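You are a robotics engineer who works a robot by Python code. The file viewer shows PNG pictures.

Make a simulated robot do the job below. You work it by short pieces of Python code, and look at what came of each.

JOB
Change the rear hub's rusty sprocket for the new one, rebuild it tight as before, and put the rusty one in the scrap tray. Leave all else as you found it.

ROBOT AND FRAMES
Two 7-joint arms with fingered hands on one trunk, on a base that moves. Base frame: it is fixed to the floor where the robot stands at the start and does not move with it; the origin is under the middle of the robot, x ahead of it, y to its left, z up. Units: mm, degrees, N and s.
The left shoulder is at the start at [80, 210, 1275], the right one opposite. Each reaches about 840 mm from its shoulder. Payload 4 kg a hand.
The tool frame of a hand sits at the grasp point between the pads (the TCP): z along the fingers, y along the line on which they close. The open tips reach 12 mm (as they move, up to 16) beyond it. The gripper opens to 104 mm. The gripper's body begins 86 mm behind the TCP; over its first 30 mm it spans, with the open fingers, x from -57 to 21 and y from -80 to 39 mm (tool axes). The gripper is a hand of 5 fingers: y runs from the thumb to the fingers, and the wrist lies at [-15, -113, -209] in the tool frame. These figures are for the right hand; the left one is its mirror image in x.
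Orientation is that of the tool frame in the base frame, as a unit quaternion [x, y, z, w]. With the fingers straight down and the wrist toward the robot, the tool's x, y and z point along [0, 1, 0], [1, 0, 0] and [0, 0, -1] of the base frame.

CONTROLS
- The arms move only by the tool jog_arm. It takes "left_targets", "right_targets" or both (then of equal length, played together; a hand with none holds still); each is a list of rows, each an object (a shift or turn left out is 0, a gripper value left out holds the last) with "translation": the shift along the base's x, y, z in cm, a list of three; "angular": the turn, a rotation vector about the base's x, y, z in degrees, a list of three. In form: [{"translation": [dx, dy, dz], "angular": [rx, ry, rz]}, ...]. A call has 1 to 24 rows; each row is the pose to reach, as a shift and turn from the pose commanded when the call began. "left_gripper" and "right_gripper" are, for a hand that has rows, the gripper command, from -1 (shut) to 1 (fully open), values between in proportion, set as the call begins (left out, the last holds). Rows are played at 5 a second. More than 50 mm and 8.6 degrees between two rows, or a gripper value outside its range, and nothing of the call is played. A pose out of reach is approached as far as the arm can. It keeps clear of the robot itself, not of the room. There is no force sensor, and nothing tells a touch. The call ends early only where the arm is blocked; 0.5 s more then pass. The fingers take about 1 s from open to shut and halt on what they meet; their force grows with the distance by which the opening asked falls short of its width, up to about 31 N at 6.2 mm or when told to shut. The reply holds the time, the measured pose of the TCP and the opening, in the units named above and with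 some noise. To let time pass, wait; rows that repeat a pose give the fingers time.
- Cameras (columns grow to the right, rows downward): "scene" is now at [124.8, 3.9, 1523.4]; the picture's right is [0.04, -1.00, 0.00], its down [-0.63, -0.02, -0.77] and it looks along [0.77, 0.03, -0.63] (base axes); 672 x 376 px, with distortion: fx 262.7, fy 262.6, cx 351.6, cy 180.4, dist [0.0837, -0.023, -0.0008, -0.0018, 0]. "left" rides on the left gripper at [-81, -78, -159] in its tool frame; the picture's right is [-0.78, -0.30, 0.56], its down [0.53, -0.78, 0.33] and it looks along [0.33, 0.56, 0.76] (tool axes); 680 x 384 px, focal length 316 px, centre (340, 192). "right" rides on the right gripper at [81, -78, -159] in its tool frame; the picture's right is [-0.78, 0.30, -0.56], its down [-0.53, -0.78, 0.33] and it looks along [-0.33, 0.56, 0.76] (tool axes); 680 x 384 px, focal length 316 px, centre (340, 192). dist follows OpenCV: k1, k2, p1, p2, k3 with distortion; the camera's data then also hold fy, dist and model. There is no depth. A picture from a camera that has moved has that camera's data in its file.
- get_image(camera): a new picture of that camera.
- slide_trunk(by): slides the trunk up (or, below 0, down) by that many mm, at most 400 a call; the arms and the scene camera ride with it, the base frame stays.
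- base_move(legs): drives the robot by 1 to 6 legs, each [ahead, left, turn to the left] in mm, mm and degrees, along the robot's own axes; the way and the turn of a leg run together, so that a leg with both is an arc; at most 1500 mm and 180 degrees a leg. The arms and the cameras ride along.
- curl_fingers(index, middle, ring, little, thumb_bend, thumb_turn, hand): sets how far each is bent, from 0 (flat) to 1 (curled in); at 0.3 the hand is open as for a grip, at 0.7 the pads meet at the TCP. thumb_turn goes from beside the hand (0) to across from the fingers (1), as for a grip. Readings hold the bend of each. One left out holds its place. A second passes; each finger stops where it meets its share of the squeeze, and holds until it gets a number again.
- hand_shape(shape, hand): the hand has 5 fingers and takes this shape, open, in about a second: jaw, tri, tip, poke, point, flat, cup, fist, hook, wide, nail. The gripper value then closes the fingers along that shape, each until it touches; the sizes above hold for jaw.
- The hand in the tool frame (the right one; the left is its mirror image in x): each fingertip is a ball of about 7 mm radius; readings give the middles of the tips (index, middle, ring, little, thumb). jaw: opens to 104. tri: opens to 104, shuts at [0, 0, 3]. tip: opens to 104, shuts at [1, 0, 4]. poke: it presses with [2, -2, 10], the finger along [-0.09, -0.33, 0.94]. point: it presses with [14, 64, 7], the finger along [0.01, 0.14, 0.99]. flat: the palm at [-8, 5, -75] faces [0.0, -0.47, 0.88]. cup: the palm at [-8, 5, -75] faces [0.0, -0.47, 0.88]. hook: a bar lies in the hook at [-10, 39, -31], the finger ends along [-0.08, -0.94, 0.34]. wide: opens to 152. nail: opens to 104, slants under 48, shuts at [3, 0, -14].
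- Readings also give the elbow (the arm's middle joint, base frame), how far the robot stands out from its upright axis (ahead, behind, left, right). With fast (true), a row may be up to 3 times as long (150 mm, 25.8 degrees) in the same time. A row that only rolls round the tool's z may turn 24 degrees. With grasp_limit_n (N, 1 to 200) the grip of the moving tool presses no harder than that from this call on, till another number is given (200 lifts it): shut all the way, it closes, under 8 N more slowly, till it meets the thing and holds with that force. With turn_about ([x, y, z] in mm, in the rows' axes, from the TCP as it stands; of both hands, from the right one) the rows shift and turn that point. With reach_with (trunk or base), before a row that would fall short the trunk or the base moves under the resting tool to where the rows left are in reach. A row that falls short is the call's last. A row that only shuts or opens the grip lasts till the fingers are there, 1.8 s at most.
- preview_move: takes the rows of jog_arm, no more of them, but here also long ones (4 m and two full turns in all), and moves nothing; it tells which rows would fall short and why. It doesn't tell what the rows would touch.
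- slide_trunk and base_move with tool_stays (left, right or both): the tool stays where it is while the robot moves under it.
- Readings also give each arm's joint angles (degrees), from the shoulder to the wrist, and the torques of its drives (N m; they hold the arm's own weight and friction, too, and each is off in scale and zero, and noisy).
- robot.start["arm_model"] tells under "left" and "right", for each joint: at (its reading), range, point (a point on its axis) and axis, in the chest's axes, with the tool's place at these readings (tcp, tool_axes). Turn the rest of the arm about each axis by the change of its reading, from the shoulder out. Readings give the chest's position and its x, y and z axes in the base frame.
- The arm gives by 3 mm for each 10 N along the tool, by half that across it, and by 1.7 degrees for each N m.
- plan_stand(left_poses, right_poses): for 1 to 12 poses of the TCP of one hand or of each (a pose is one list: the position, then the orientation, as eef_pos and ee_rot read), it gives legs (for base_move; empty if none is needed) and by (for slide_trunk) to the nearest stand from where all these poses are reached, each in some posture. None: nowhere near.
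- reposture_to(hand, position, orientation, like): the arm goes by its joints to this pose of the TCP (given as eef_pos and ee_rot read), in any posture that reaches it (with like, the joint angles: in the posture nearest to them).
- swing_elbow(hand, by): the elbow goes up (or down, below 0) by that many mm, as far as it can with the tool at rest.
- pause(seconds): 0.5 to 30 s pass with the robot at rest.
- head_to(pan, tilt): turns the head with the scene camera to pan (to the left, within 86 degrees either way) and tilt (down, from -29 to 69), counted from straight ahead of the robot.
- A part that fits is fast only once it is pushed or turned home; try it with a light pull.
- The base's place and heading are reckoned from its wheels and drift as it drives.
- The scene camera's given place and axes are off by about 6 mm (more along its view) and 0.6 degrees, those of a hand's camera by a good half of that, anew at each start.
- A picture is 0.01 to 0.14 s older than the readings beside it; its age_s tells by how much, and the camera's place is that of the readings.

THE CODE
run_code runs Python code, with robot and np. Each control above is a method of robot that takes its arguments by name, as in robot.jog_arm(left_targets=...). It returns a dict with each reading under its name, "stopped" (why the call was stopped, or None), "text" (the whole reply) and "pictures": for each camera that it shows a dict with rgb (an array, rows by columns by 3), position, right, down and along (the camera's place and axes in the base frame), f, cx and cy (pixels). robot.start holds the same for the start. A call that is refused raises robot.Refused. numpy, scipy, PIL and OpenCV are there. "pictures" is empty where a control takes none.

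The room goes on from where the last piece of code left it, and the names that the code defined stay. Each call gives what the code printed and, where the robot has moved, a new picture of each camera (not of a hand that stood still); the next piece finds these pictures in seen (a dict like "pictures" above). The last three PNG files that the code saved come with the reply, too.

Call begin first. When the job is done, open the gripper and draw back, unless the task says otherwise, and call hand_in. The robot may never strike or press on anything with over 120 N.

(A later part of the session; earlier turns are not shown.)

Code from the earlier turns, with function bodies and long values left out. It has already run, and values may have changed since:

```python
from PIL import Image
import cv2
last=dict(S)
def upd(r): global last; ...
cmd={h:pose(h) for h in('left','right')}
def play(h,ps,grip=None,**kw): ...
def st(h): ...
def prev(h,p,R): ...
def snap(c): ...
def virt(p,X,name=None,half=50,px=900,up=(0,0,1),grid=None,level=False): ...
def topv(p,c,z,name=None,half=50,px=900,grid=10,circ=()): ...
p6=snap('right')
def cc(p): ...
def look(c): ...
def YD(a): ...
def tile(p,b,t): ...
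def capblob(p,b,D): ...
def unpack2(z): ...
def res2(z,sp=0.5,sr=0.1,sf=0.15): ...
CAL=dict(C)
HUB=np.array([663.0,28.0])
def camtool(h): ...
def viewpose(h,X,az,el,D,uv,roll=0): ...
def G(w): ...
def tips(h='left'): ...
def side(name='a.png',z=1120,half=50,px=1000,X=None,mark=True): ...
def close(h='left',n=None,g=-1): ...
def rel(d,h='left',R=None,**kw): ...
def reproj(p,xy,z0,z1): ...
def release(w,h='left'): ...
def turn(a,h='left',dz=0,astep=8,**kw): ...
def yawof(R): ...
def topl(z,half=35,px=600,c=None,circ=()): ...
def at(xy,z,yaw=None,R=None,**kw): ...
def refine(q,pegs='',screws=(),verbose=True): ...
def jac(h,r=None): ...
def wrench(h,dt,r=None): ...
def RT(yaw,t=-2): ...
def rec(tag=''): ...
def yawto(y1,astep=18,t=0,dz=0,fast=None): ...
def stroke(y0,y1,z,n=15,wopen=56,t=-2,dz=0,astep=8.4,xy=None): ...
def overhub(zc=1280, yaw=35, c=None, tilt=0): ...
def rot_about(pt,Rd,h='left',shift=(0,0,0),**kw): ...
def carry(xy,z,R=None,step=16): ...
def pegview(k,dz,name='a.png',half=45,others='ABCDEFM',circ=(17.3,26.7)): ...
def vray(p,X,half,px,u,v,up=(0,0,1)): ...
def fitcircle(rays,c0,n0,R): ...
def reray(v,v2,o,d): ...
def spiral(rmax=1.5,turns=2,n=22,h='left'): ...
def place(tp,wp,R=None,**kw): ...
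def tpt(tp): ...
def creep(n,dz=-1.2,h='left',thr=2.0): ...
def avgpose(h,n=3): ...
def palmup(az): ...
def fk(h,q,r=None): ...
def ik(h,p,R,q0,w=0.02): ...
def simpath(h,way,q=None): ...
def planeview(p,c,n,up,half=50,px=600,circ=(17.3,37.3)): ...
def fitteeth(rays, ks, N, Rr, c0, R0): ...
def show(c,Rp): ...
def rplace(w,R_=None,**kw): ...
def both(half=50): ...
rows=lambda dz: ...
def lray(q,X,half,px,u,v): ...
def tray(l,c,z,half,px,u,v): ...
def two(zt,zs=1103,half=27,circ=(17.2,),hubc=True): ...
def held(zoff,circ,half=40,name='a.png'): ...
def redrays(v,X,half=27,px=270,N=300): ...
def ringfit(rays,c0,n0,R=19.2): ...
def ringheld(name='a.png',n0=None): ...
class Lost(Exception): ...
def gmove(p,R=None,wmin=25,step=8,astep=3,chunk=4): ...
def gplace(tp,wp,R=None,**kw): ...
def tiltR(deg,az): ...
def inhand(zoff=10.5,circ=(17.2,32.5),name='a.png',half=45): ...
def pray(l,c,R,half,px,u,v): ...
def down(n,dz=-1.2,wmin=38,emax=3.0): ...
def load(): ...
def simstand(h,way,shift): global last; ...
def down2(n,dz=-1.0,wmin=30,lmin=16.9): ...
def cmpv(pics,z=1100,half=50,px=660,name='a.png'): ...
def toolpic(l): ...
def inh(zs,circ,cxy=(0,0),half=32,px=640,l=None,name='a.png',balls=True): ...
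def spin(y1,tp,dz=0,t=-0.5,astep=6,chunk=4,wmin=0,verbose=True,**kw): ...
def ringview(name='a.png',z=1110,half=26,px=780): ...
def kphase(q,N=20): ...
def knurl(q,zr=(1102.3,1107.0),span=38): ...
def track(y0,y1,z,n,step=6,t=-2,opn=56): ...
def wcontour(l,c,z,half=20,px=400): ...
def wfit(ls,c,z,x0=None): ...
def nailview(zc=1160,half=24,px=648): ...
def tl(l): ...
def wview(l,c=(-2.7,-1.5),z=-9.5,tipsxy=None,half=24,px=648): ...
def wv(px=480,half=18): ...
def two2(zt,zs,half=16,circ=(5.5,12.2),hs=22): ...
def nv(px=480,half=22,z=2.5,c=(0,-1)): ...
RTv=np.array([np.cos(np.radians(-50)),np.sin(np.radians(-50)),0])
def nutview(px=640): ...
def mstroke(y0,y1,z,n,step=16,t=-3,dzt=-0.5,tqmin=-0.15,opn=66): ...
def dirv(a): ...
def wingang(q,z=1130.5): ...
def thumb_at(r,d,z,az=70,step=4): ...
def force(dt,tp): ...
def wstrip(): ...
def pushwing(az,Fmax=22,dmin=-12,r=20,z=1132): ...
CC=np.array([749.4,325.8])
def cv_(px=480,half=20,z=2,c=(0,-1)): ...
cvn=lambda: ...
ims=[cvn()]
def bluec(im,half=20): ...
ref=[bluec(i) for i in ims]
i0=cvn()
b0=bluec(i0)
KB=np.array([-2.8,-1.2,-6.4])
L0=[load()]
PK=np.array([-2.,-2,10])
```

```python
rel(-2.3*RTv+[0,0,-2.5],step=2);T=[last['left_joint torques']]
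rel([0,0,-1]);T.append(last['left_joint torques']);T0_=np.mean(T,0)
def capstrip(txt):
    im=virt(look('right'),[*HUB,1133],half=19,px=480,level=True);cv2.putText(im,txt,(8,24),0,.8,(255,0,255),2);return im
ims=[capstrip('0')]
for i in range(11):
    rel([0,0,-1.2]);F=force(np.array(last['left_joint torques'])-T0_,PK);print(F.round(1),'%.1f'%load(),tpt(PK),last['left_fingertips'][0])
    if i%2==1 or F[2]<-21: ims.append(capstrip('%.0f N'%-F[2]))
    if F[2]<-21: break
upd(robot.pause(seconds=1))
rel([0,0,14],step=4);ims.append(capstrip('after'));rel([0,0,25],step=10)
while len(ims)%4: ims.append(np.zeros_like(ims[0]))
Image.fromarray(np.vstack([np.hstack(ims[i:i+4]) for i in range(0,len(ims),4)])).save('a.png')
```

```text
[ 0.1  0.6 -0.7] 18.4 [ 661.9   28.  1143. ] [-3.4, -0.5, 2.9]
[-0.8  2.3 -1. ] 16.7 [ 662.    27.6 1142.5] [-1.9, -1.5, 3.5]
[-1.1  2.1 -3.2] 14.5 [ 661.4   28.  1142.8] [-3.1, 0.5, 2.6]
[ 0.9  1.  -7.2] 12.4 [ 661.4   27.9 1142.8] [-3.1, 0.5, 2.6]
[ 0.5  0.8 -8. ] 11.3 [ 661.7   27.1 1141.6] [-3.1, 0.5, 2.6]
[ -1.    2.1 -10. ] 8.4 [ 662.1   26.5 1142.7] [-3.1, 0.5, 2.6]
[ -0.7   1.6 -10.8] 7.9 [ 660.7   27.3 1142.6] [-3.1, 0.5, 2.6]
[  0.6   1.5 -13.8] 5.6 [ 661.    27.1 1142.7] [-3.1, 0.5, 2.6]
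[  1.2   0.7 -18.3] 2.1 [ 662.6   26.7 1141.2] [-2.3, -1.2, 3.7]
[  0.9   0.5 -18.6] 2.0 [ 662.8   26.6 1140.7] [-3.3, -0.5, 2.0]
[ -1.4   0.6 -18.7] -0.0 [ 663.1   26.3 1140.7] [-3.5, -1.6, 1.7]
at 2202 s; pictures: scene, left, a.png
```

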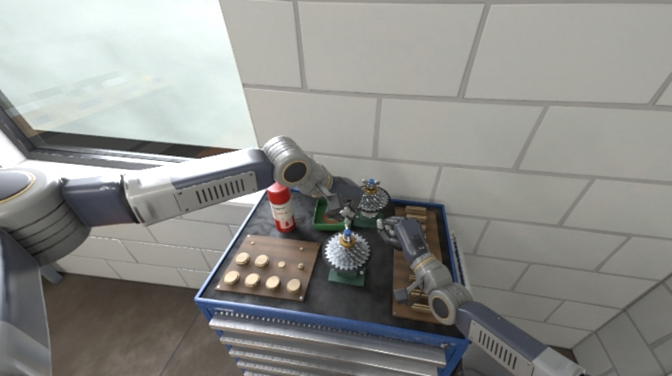

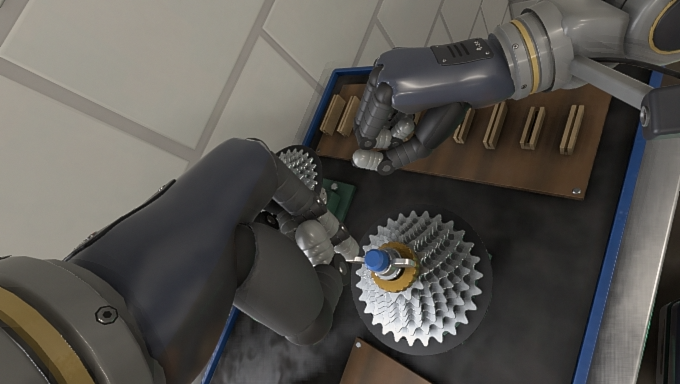

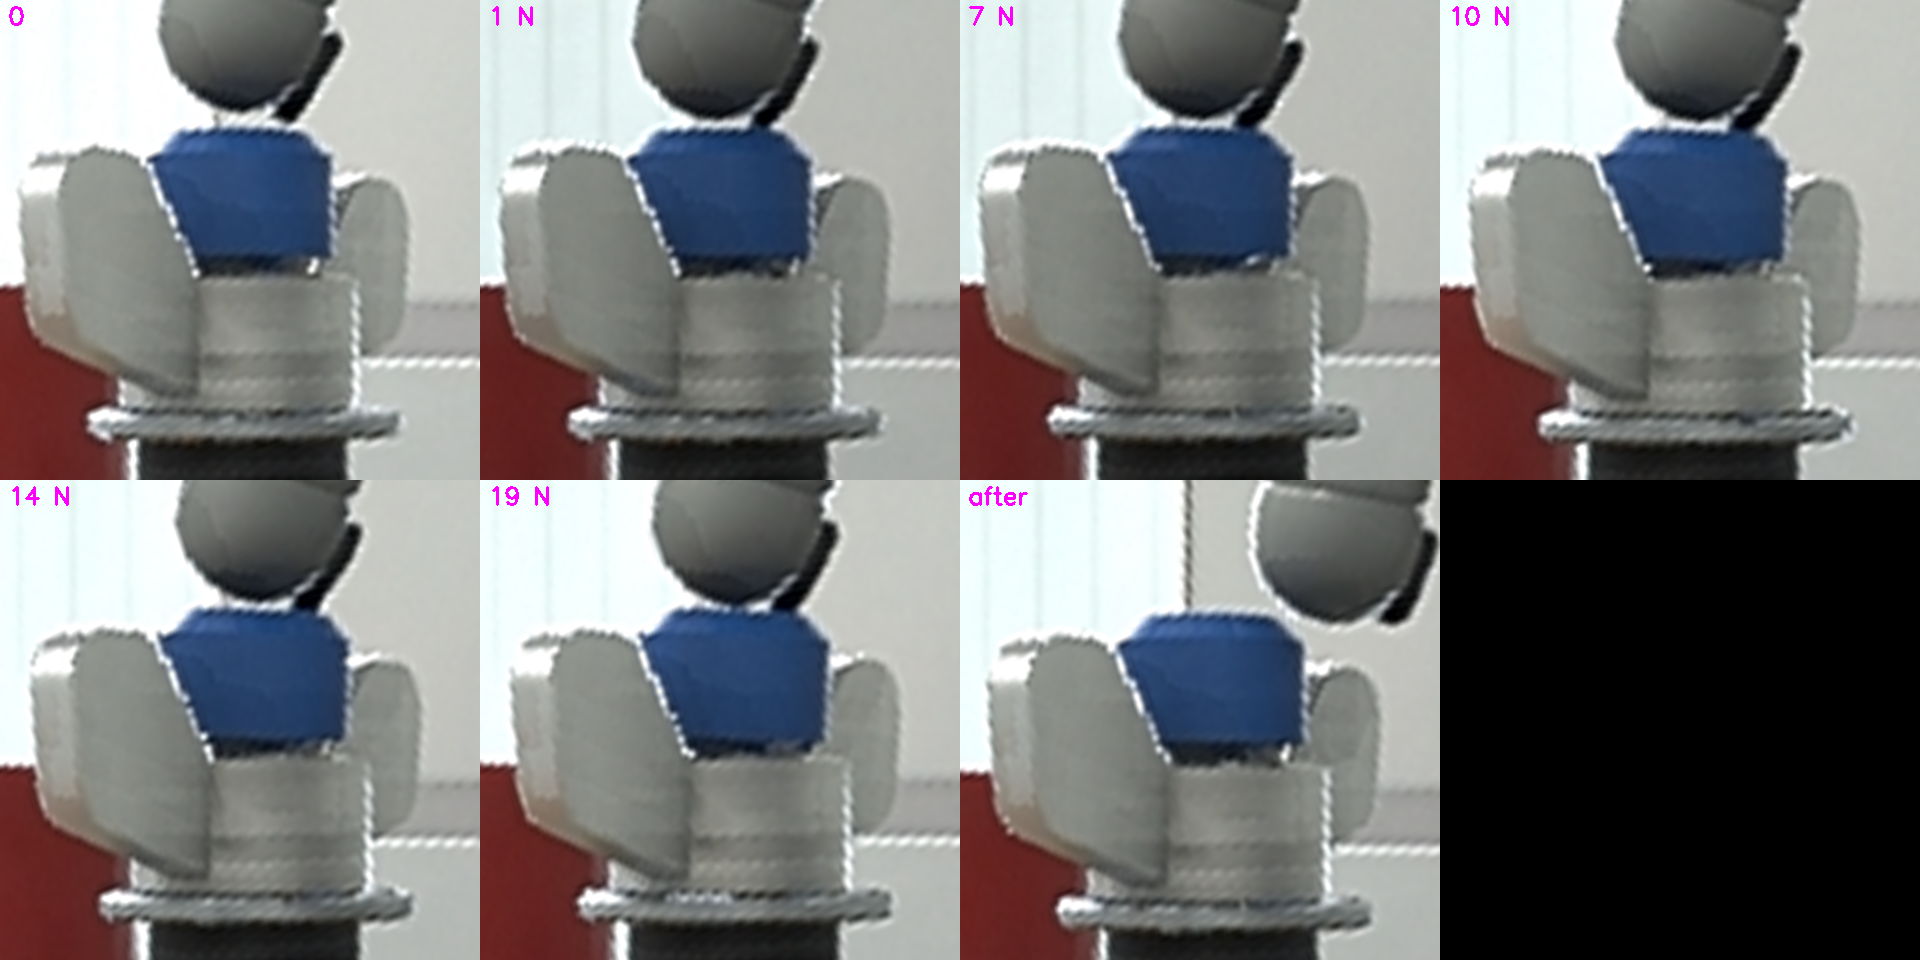

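```python
rel([0,0,25],step=10)
upd(robot.hand_shape(shape='nail',hand='left'));release(26)
place(KB,[*HUB,1150],RT(-50,-2),step=10);place(KB,[*HUB,1136],step=5);place(KB,[HUB[0]+0.2,HUB[1]-0.1,1131.2],step=2);rec();print(load())
ims=[capstrip('open')]
close('left',4);T0_=np.array(last['left_joint torques']);ims.append(capstrip('closed'))
for i in range(2):
    rel([0,0,1.1]);F=force(np.array(last['left_joint torques'])-T0_,KB);print(F.round(1),last['left_width']);ims.append(capstrip('pull %.1f N'%F[2]))
Image.fromarray(np.hstack(ims)).save('a.png')
```

```text
-50.0 err [ 0.7 -1.   0.7] rerr -0.1 tq [0.31, 12.16, 5.91, 1.09, -0.31, 0.95, 0.25] [[-3.0, 21.1, -14.5], [7.5, -4.3, -47.1], [-1.5, -21.1, -15.7]]
19.97
closed w 11.0 tips [[-3.8, 12.0, -14.4], [9.2, -2.7, -53.7]] [-3.6, -14.9, -15.2]
[ 0.2  0.2 -0. ] 11.0
[-1.9  1.4  3.3] 10.6
at 2215 s; pictures: scene, left, a.png
```

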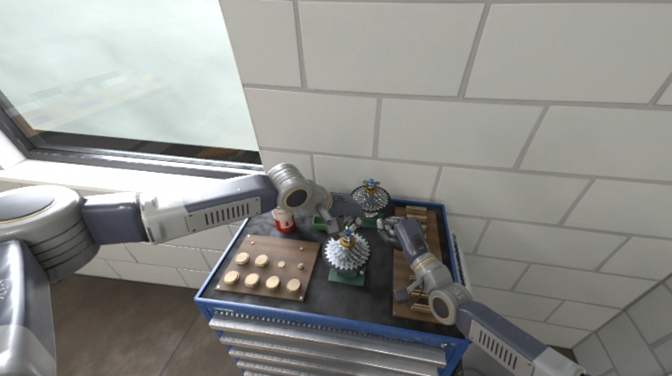

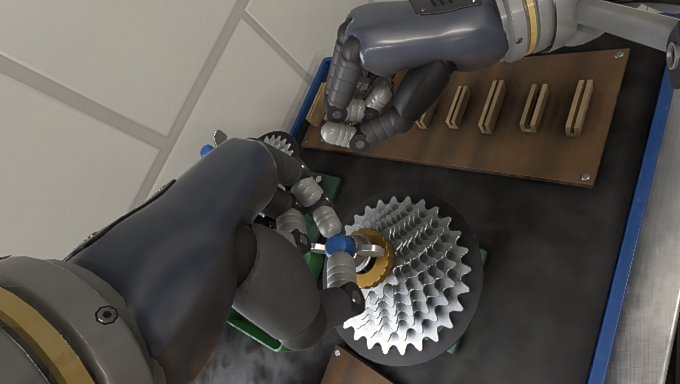

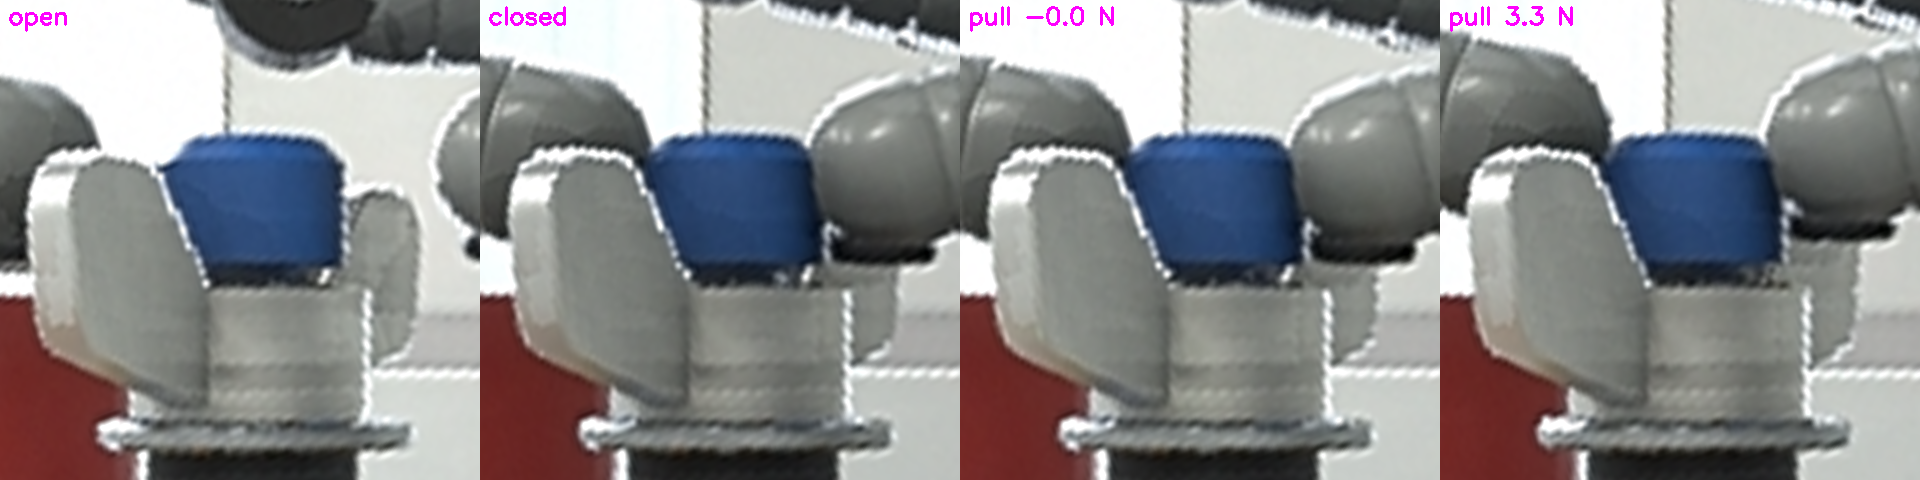

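```python
release(28);rel([0,0,20],step=6);rel([0,0,60],step=15)
rel([0,0,16],h='right',step=8);qf=look('right');rel([0,0,-40],h='right',step=8);qf2=look('right');rel([0,0,24],h='right',step=8)
cmpv([p6,qf,qf2],z=1108,half=40,px=660)
```

```text
[ 500.9  -28.4 1141.7] az -160.8
[ 530.2  -83.6 1141.4] az -140.0
[ 530.7  -86.1 1102.2] az -139.2
at 2222 s; pictures: scene, left, a.png
```

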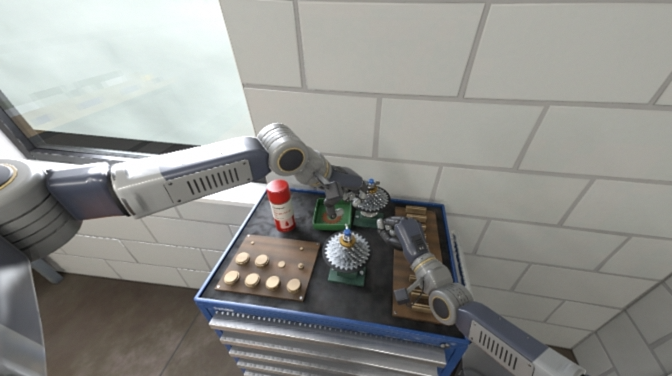

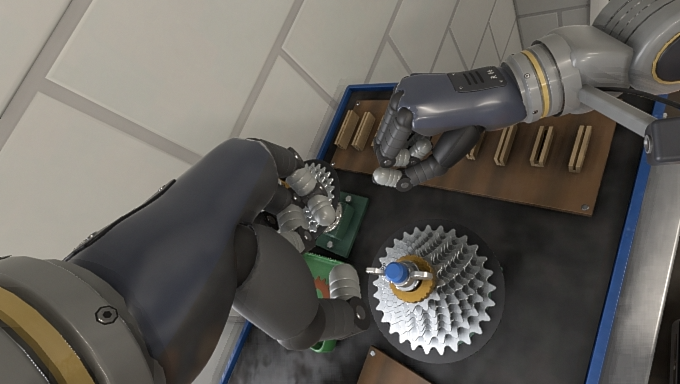

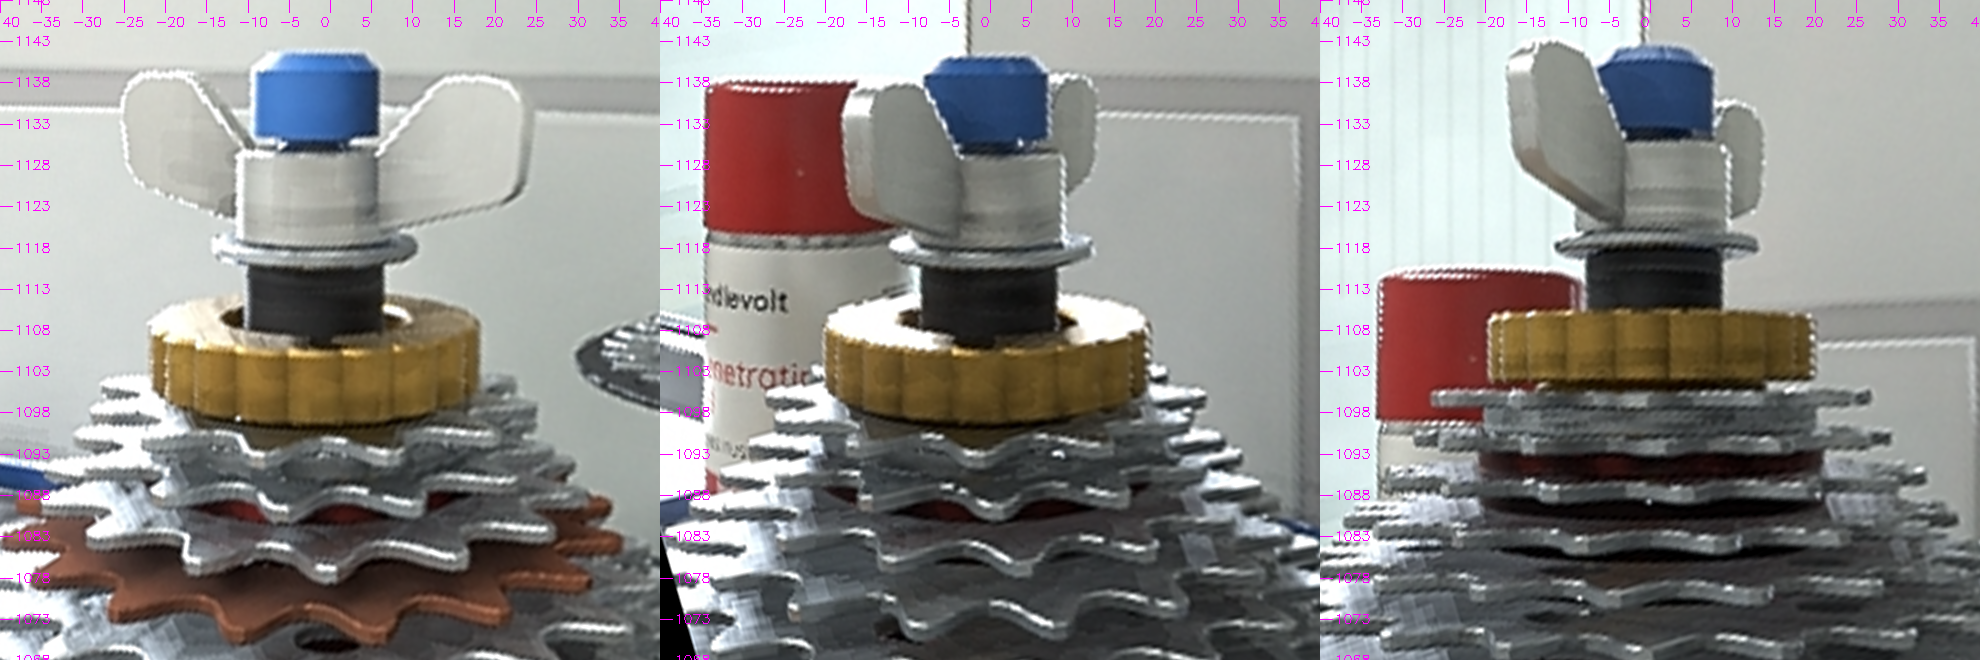

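```python
at([720,90],1240,R=YD(-20),step=20)
lt_=look('left')
Image.fromarray(topv(lt_,[876,90],962,half=80,px=800,grid=20,circ=())).save('tray.png')
at([560,250],1280,R=YD(-10),step=30)
print(prev('right',cmd['right'][0]+[-20,-40,130],cmd['right'][1])[:120])
rel([-20,-40,130],h='right',step=20)
print(prev('right',cmd['right'][0]+[-120,-110,30],cmd['right'][1])[:120])
rel([-120,-110,30],h='right',step=25)
upd(robot.hand_shape(shape='jaw',hand='left'));upd(robot.hand_shape(shape='jaw',hand='right'))
play('left',[cmd['left']],1.0);play('right',[cmd['right']],1.0)
st('left');st('right')
s_=look('scene') if 'scene' in CAL else snap('scene')
s0=robot.start['pictures']['scene']
Image.fromarray(np.hstack([topv(x,[740,50],965,half=360,px=960,grid=100,circ=()) for x in (s0,s_)])).save('a.png')
```

```text
every row is in reach
right fingertips at the last pose, as now bent (base frame): [[652.0, -129.0, 1257.0], [659.0, -14
every row is in reach
right fingertips at the last pose, as now bent (base frame): [[532.0, -239.0, 1287.0], [539.0, -25
left t 2233.8 pos [ 559.7  249.2 1281.4] err [-0.1  0.5  2.1] rot err [ 0.   0.2 -0.1] w 102.2 q [72.7, 97.1, -71.7, 115.5, 83.3, -73.0, 36.2]
right t 2233.8 pos [ 578.2 -210.9 1263. ] err [-0.2 -0.3 -1.3] rot err [-0.   0.1 -0.2] w 103.1 q [97.3, 78.0, -118.6, 117.8, 63.3, 27.8, 15.4]
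at 2234 s; pictures: scene, right, left, tray.png, a.png
```

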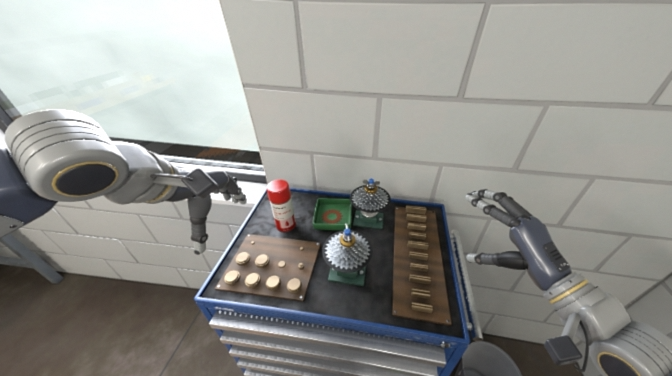

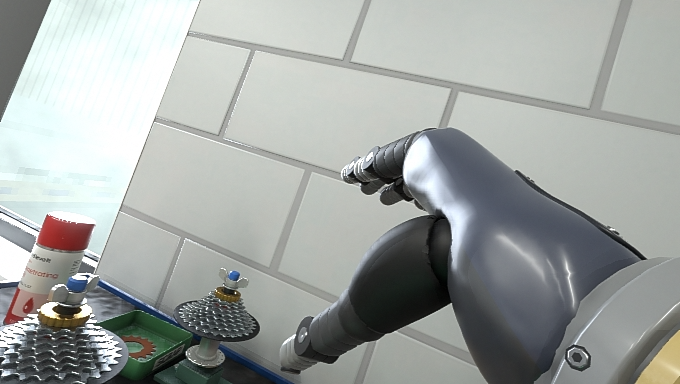

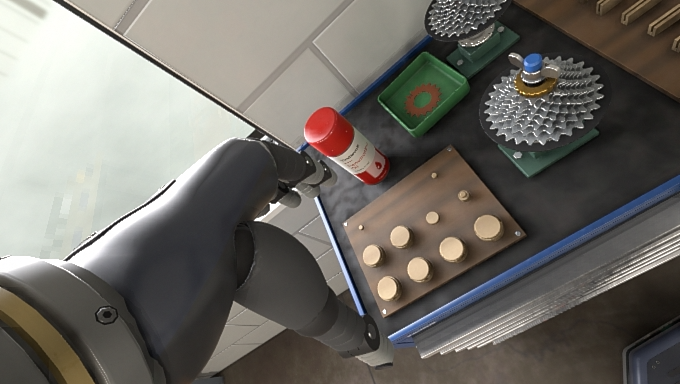

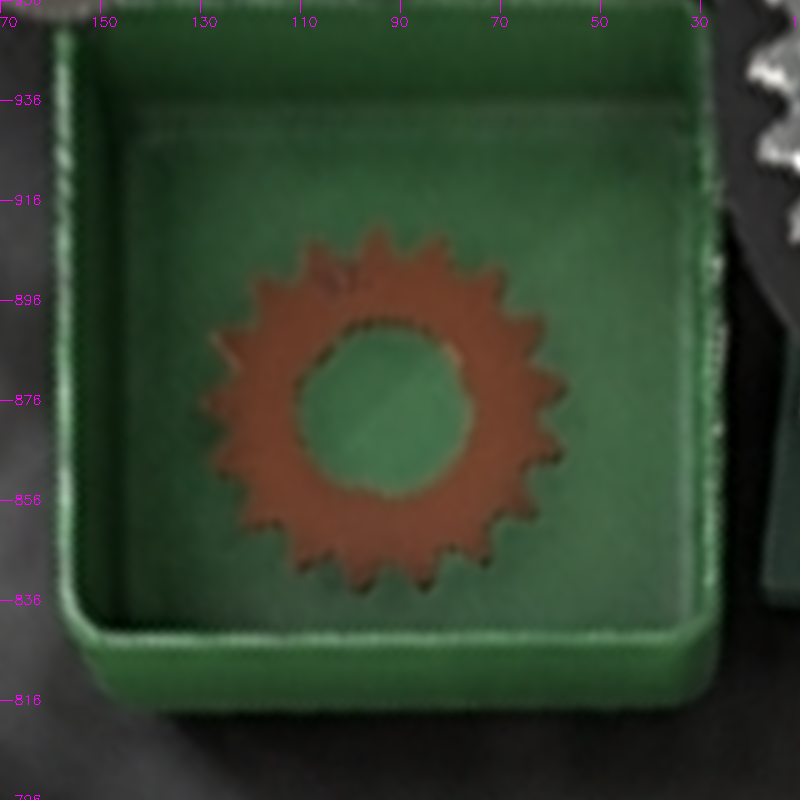

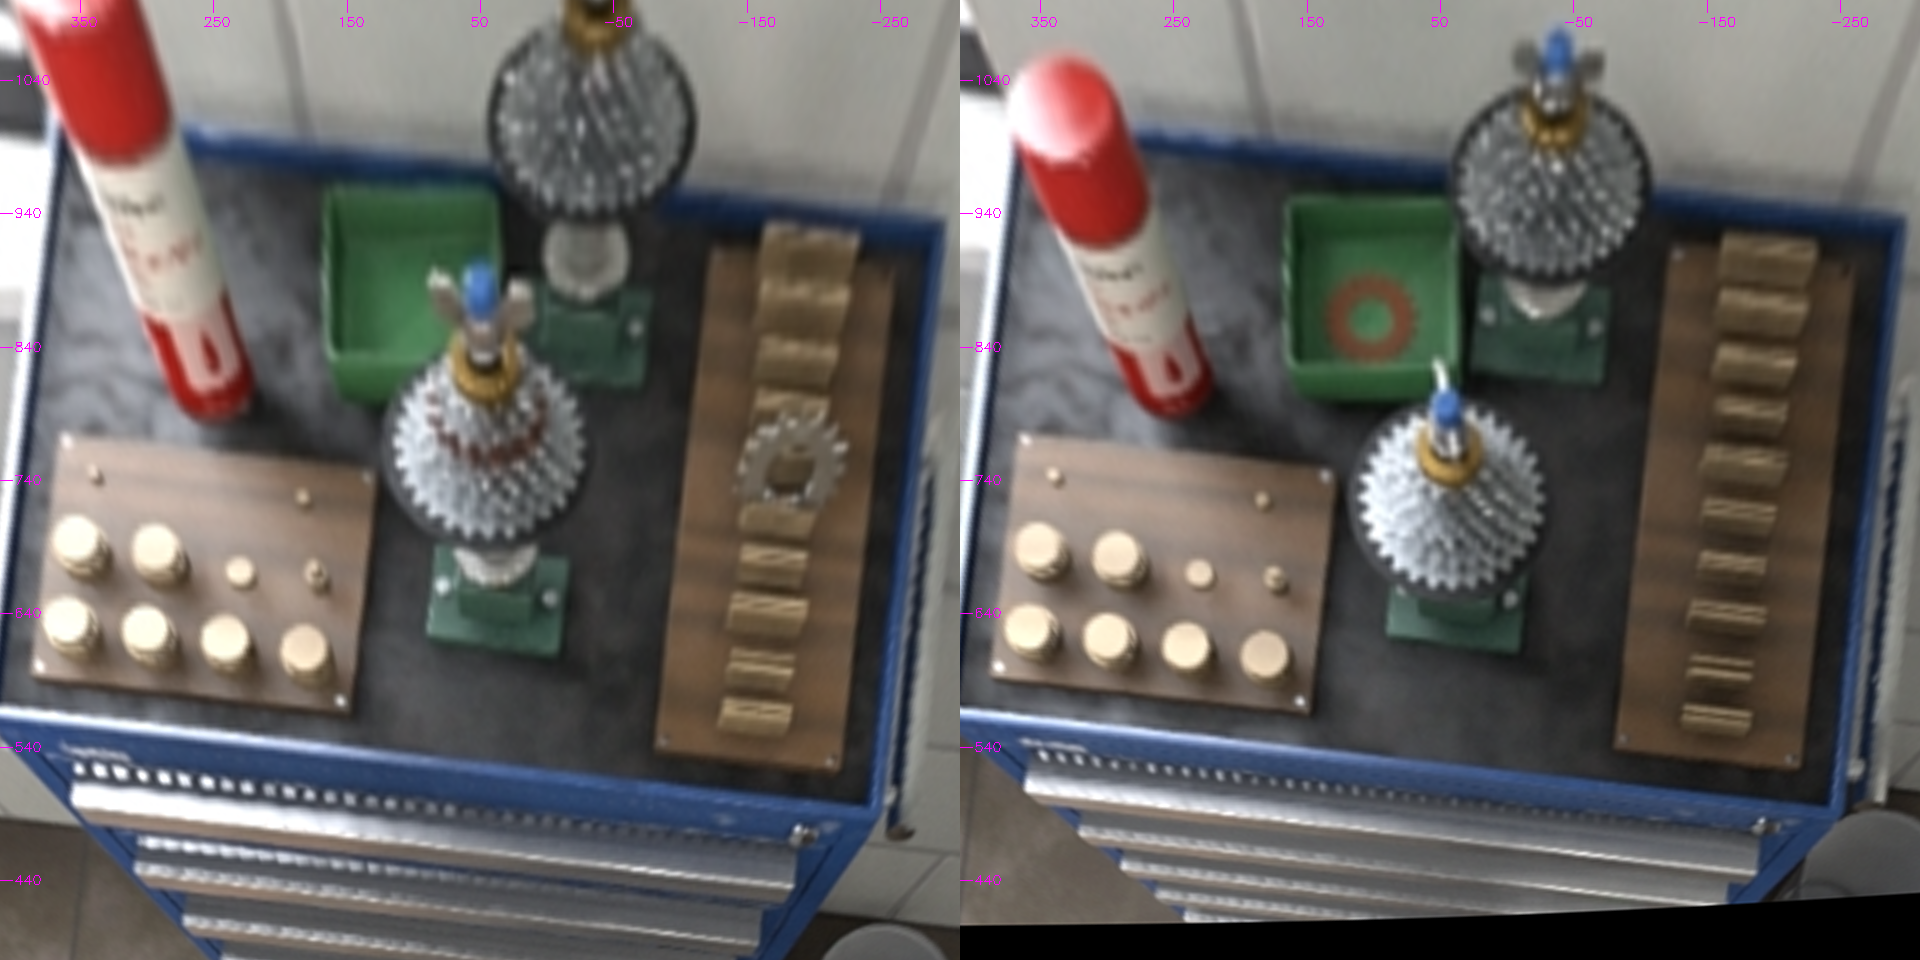

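Request:
hand_in()

```text
Handed in.
```

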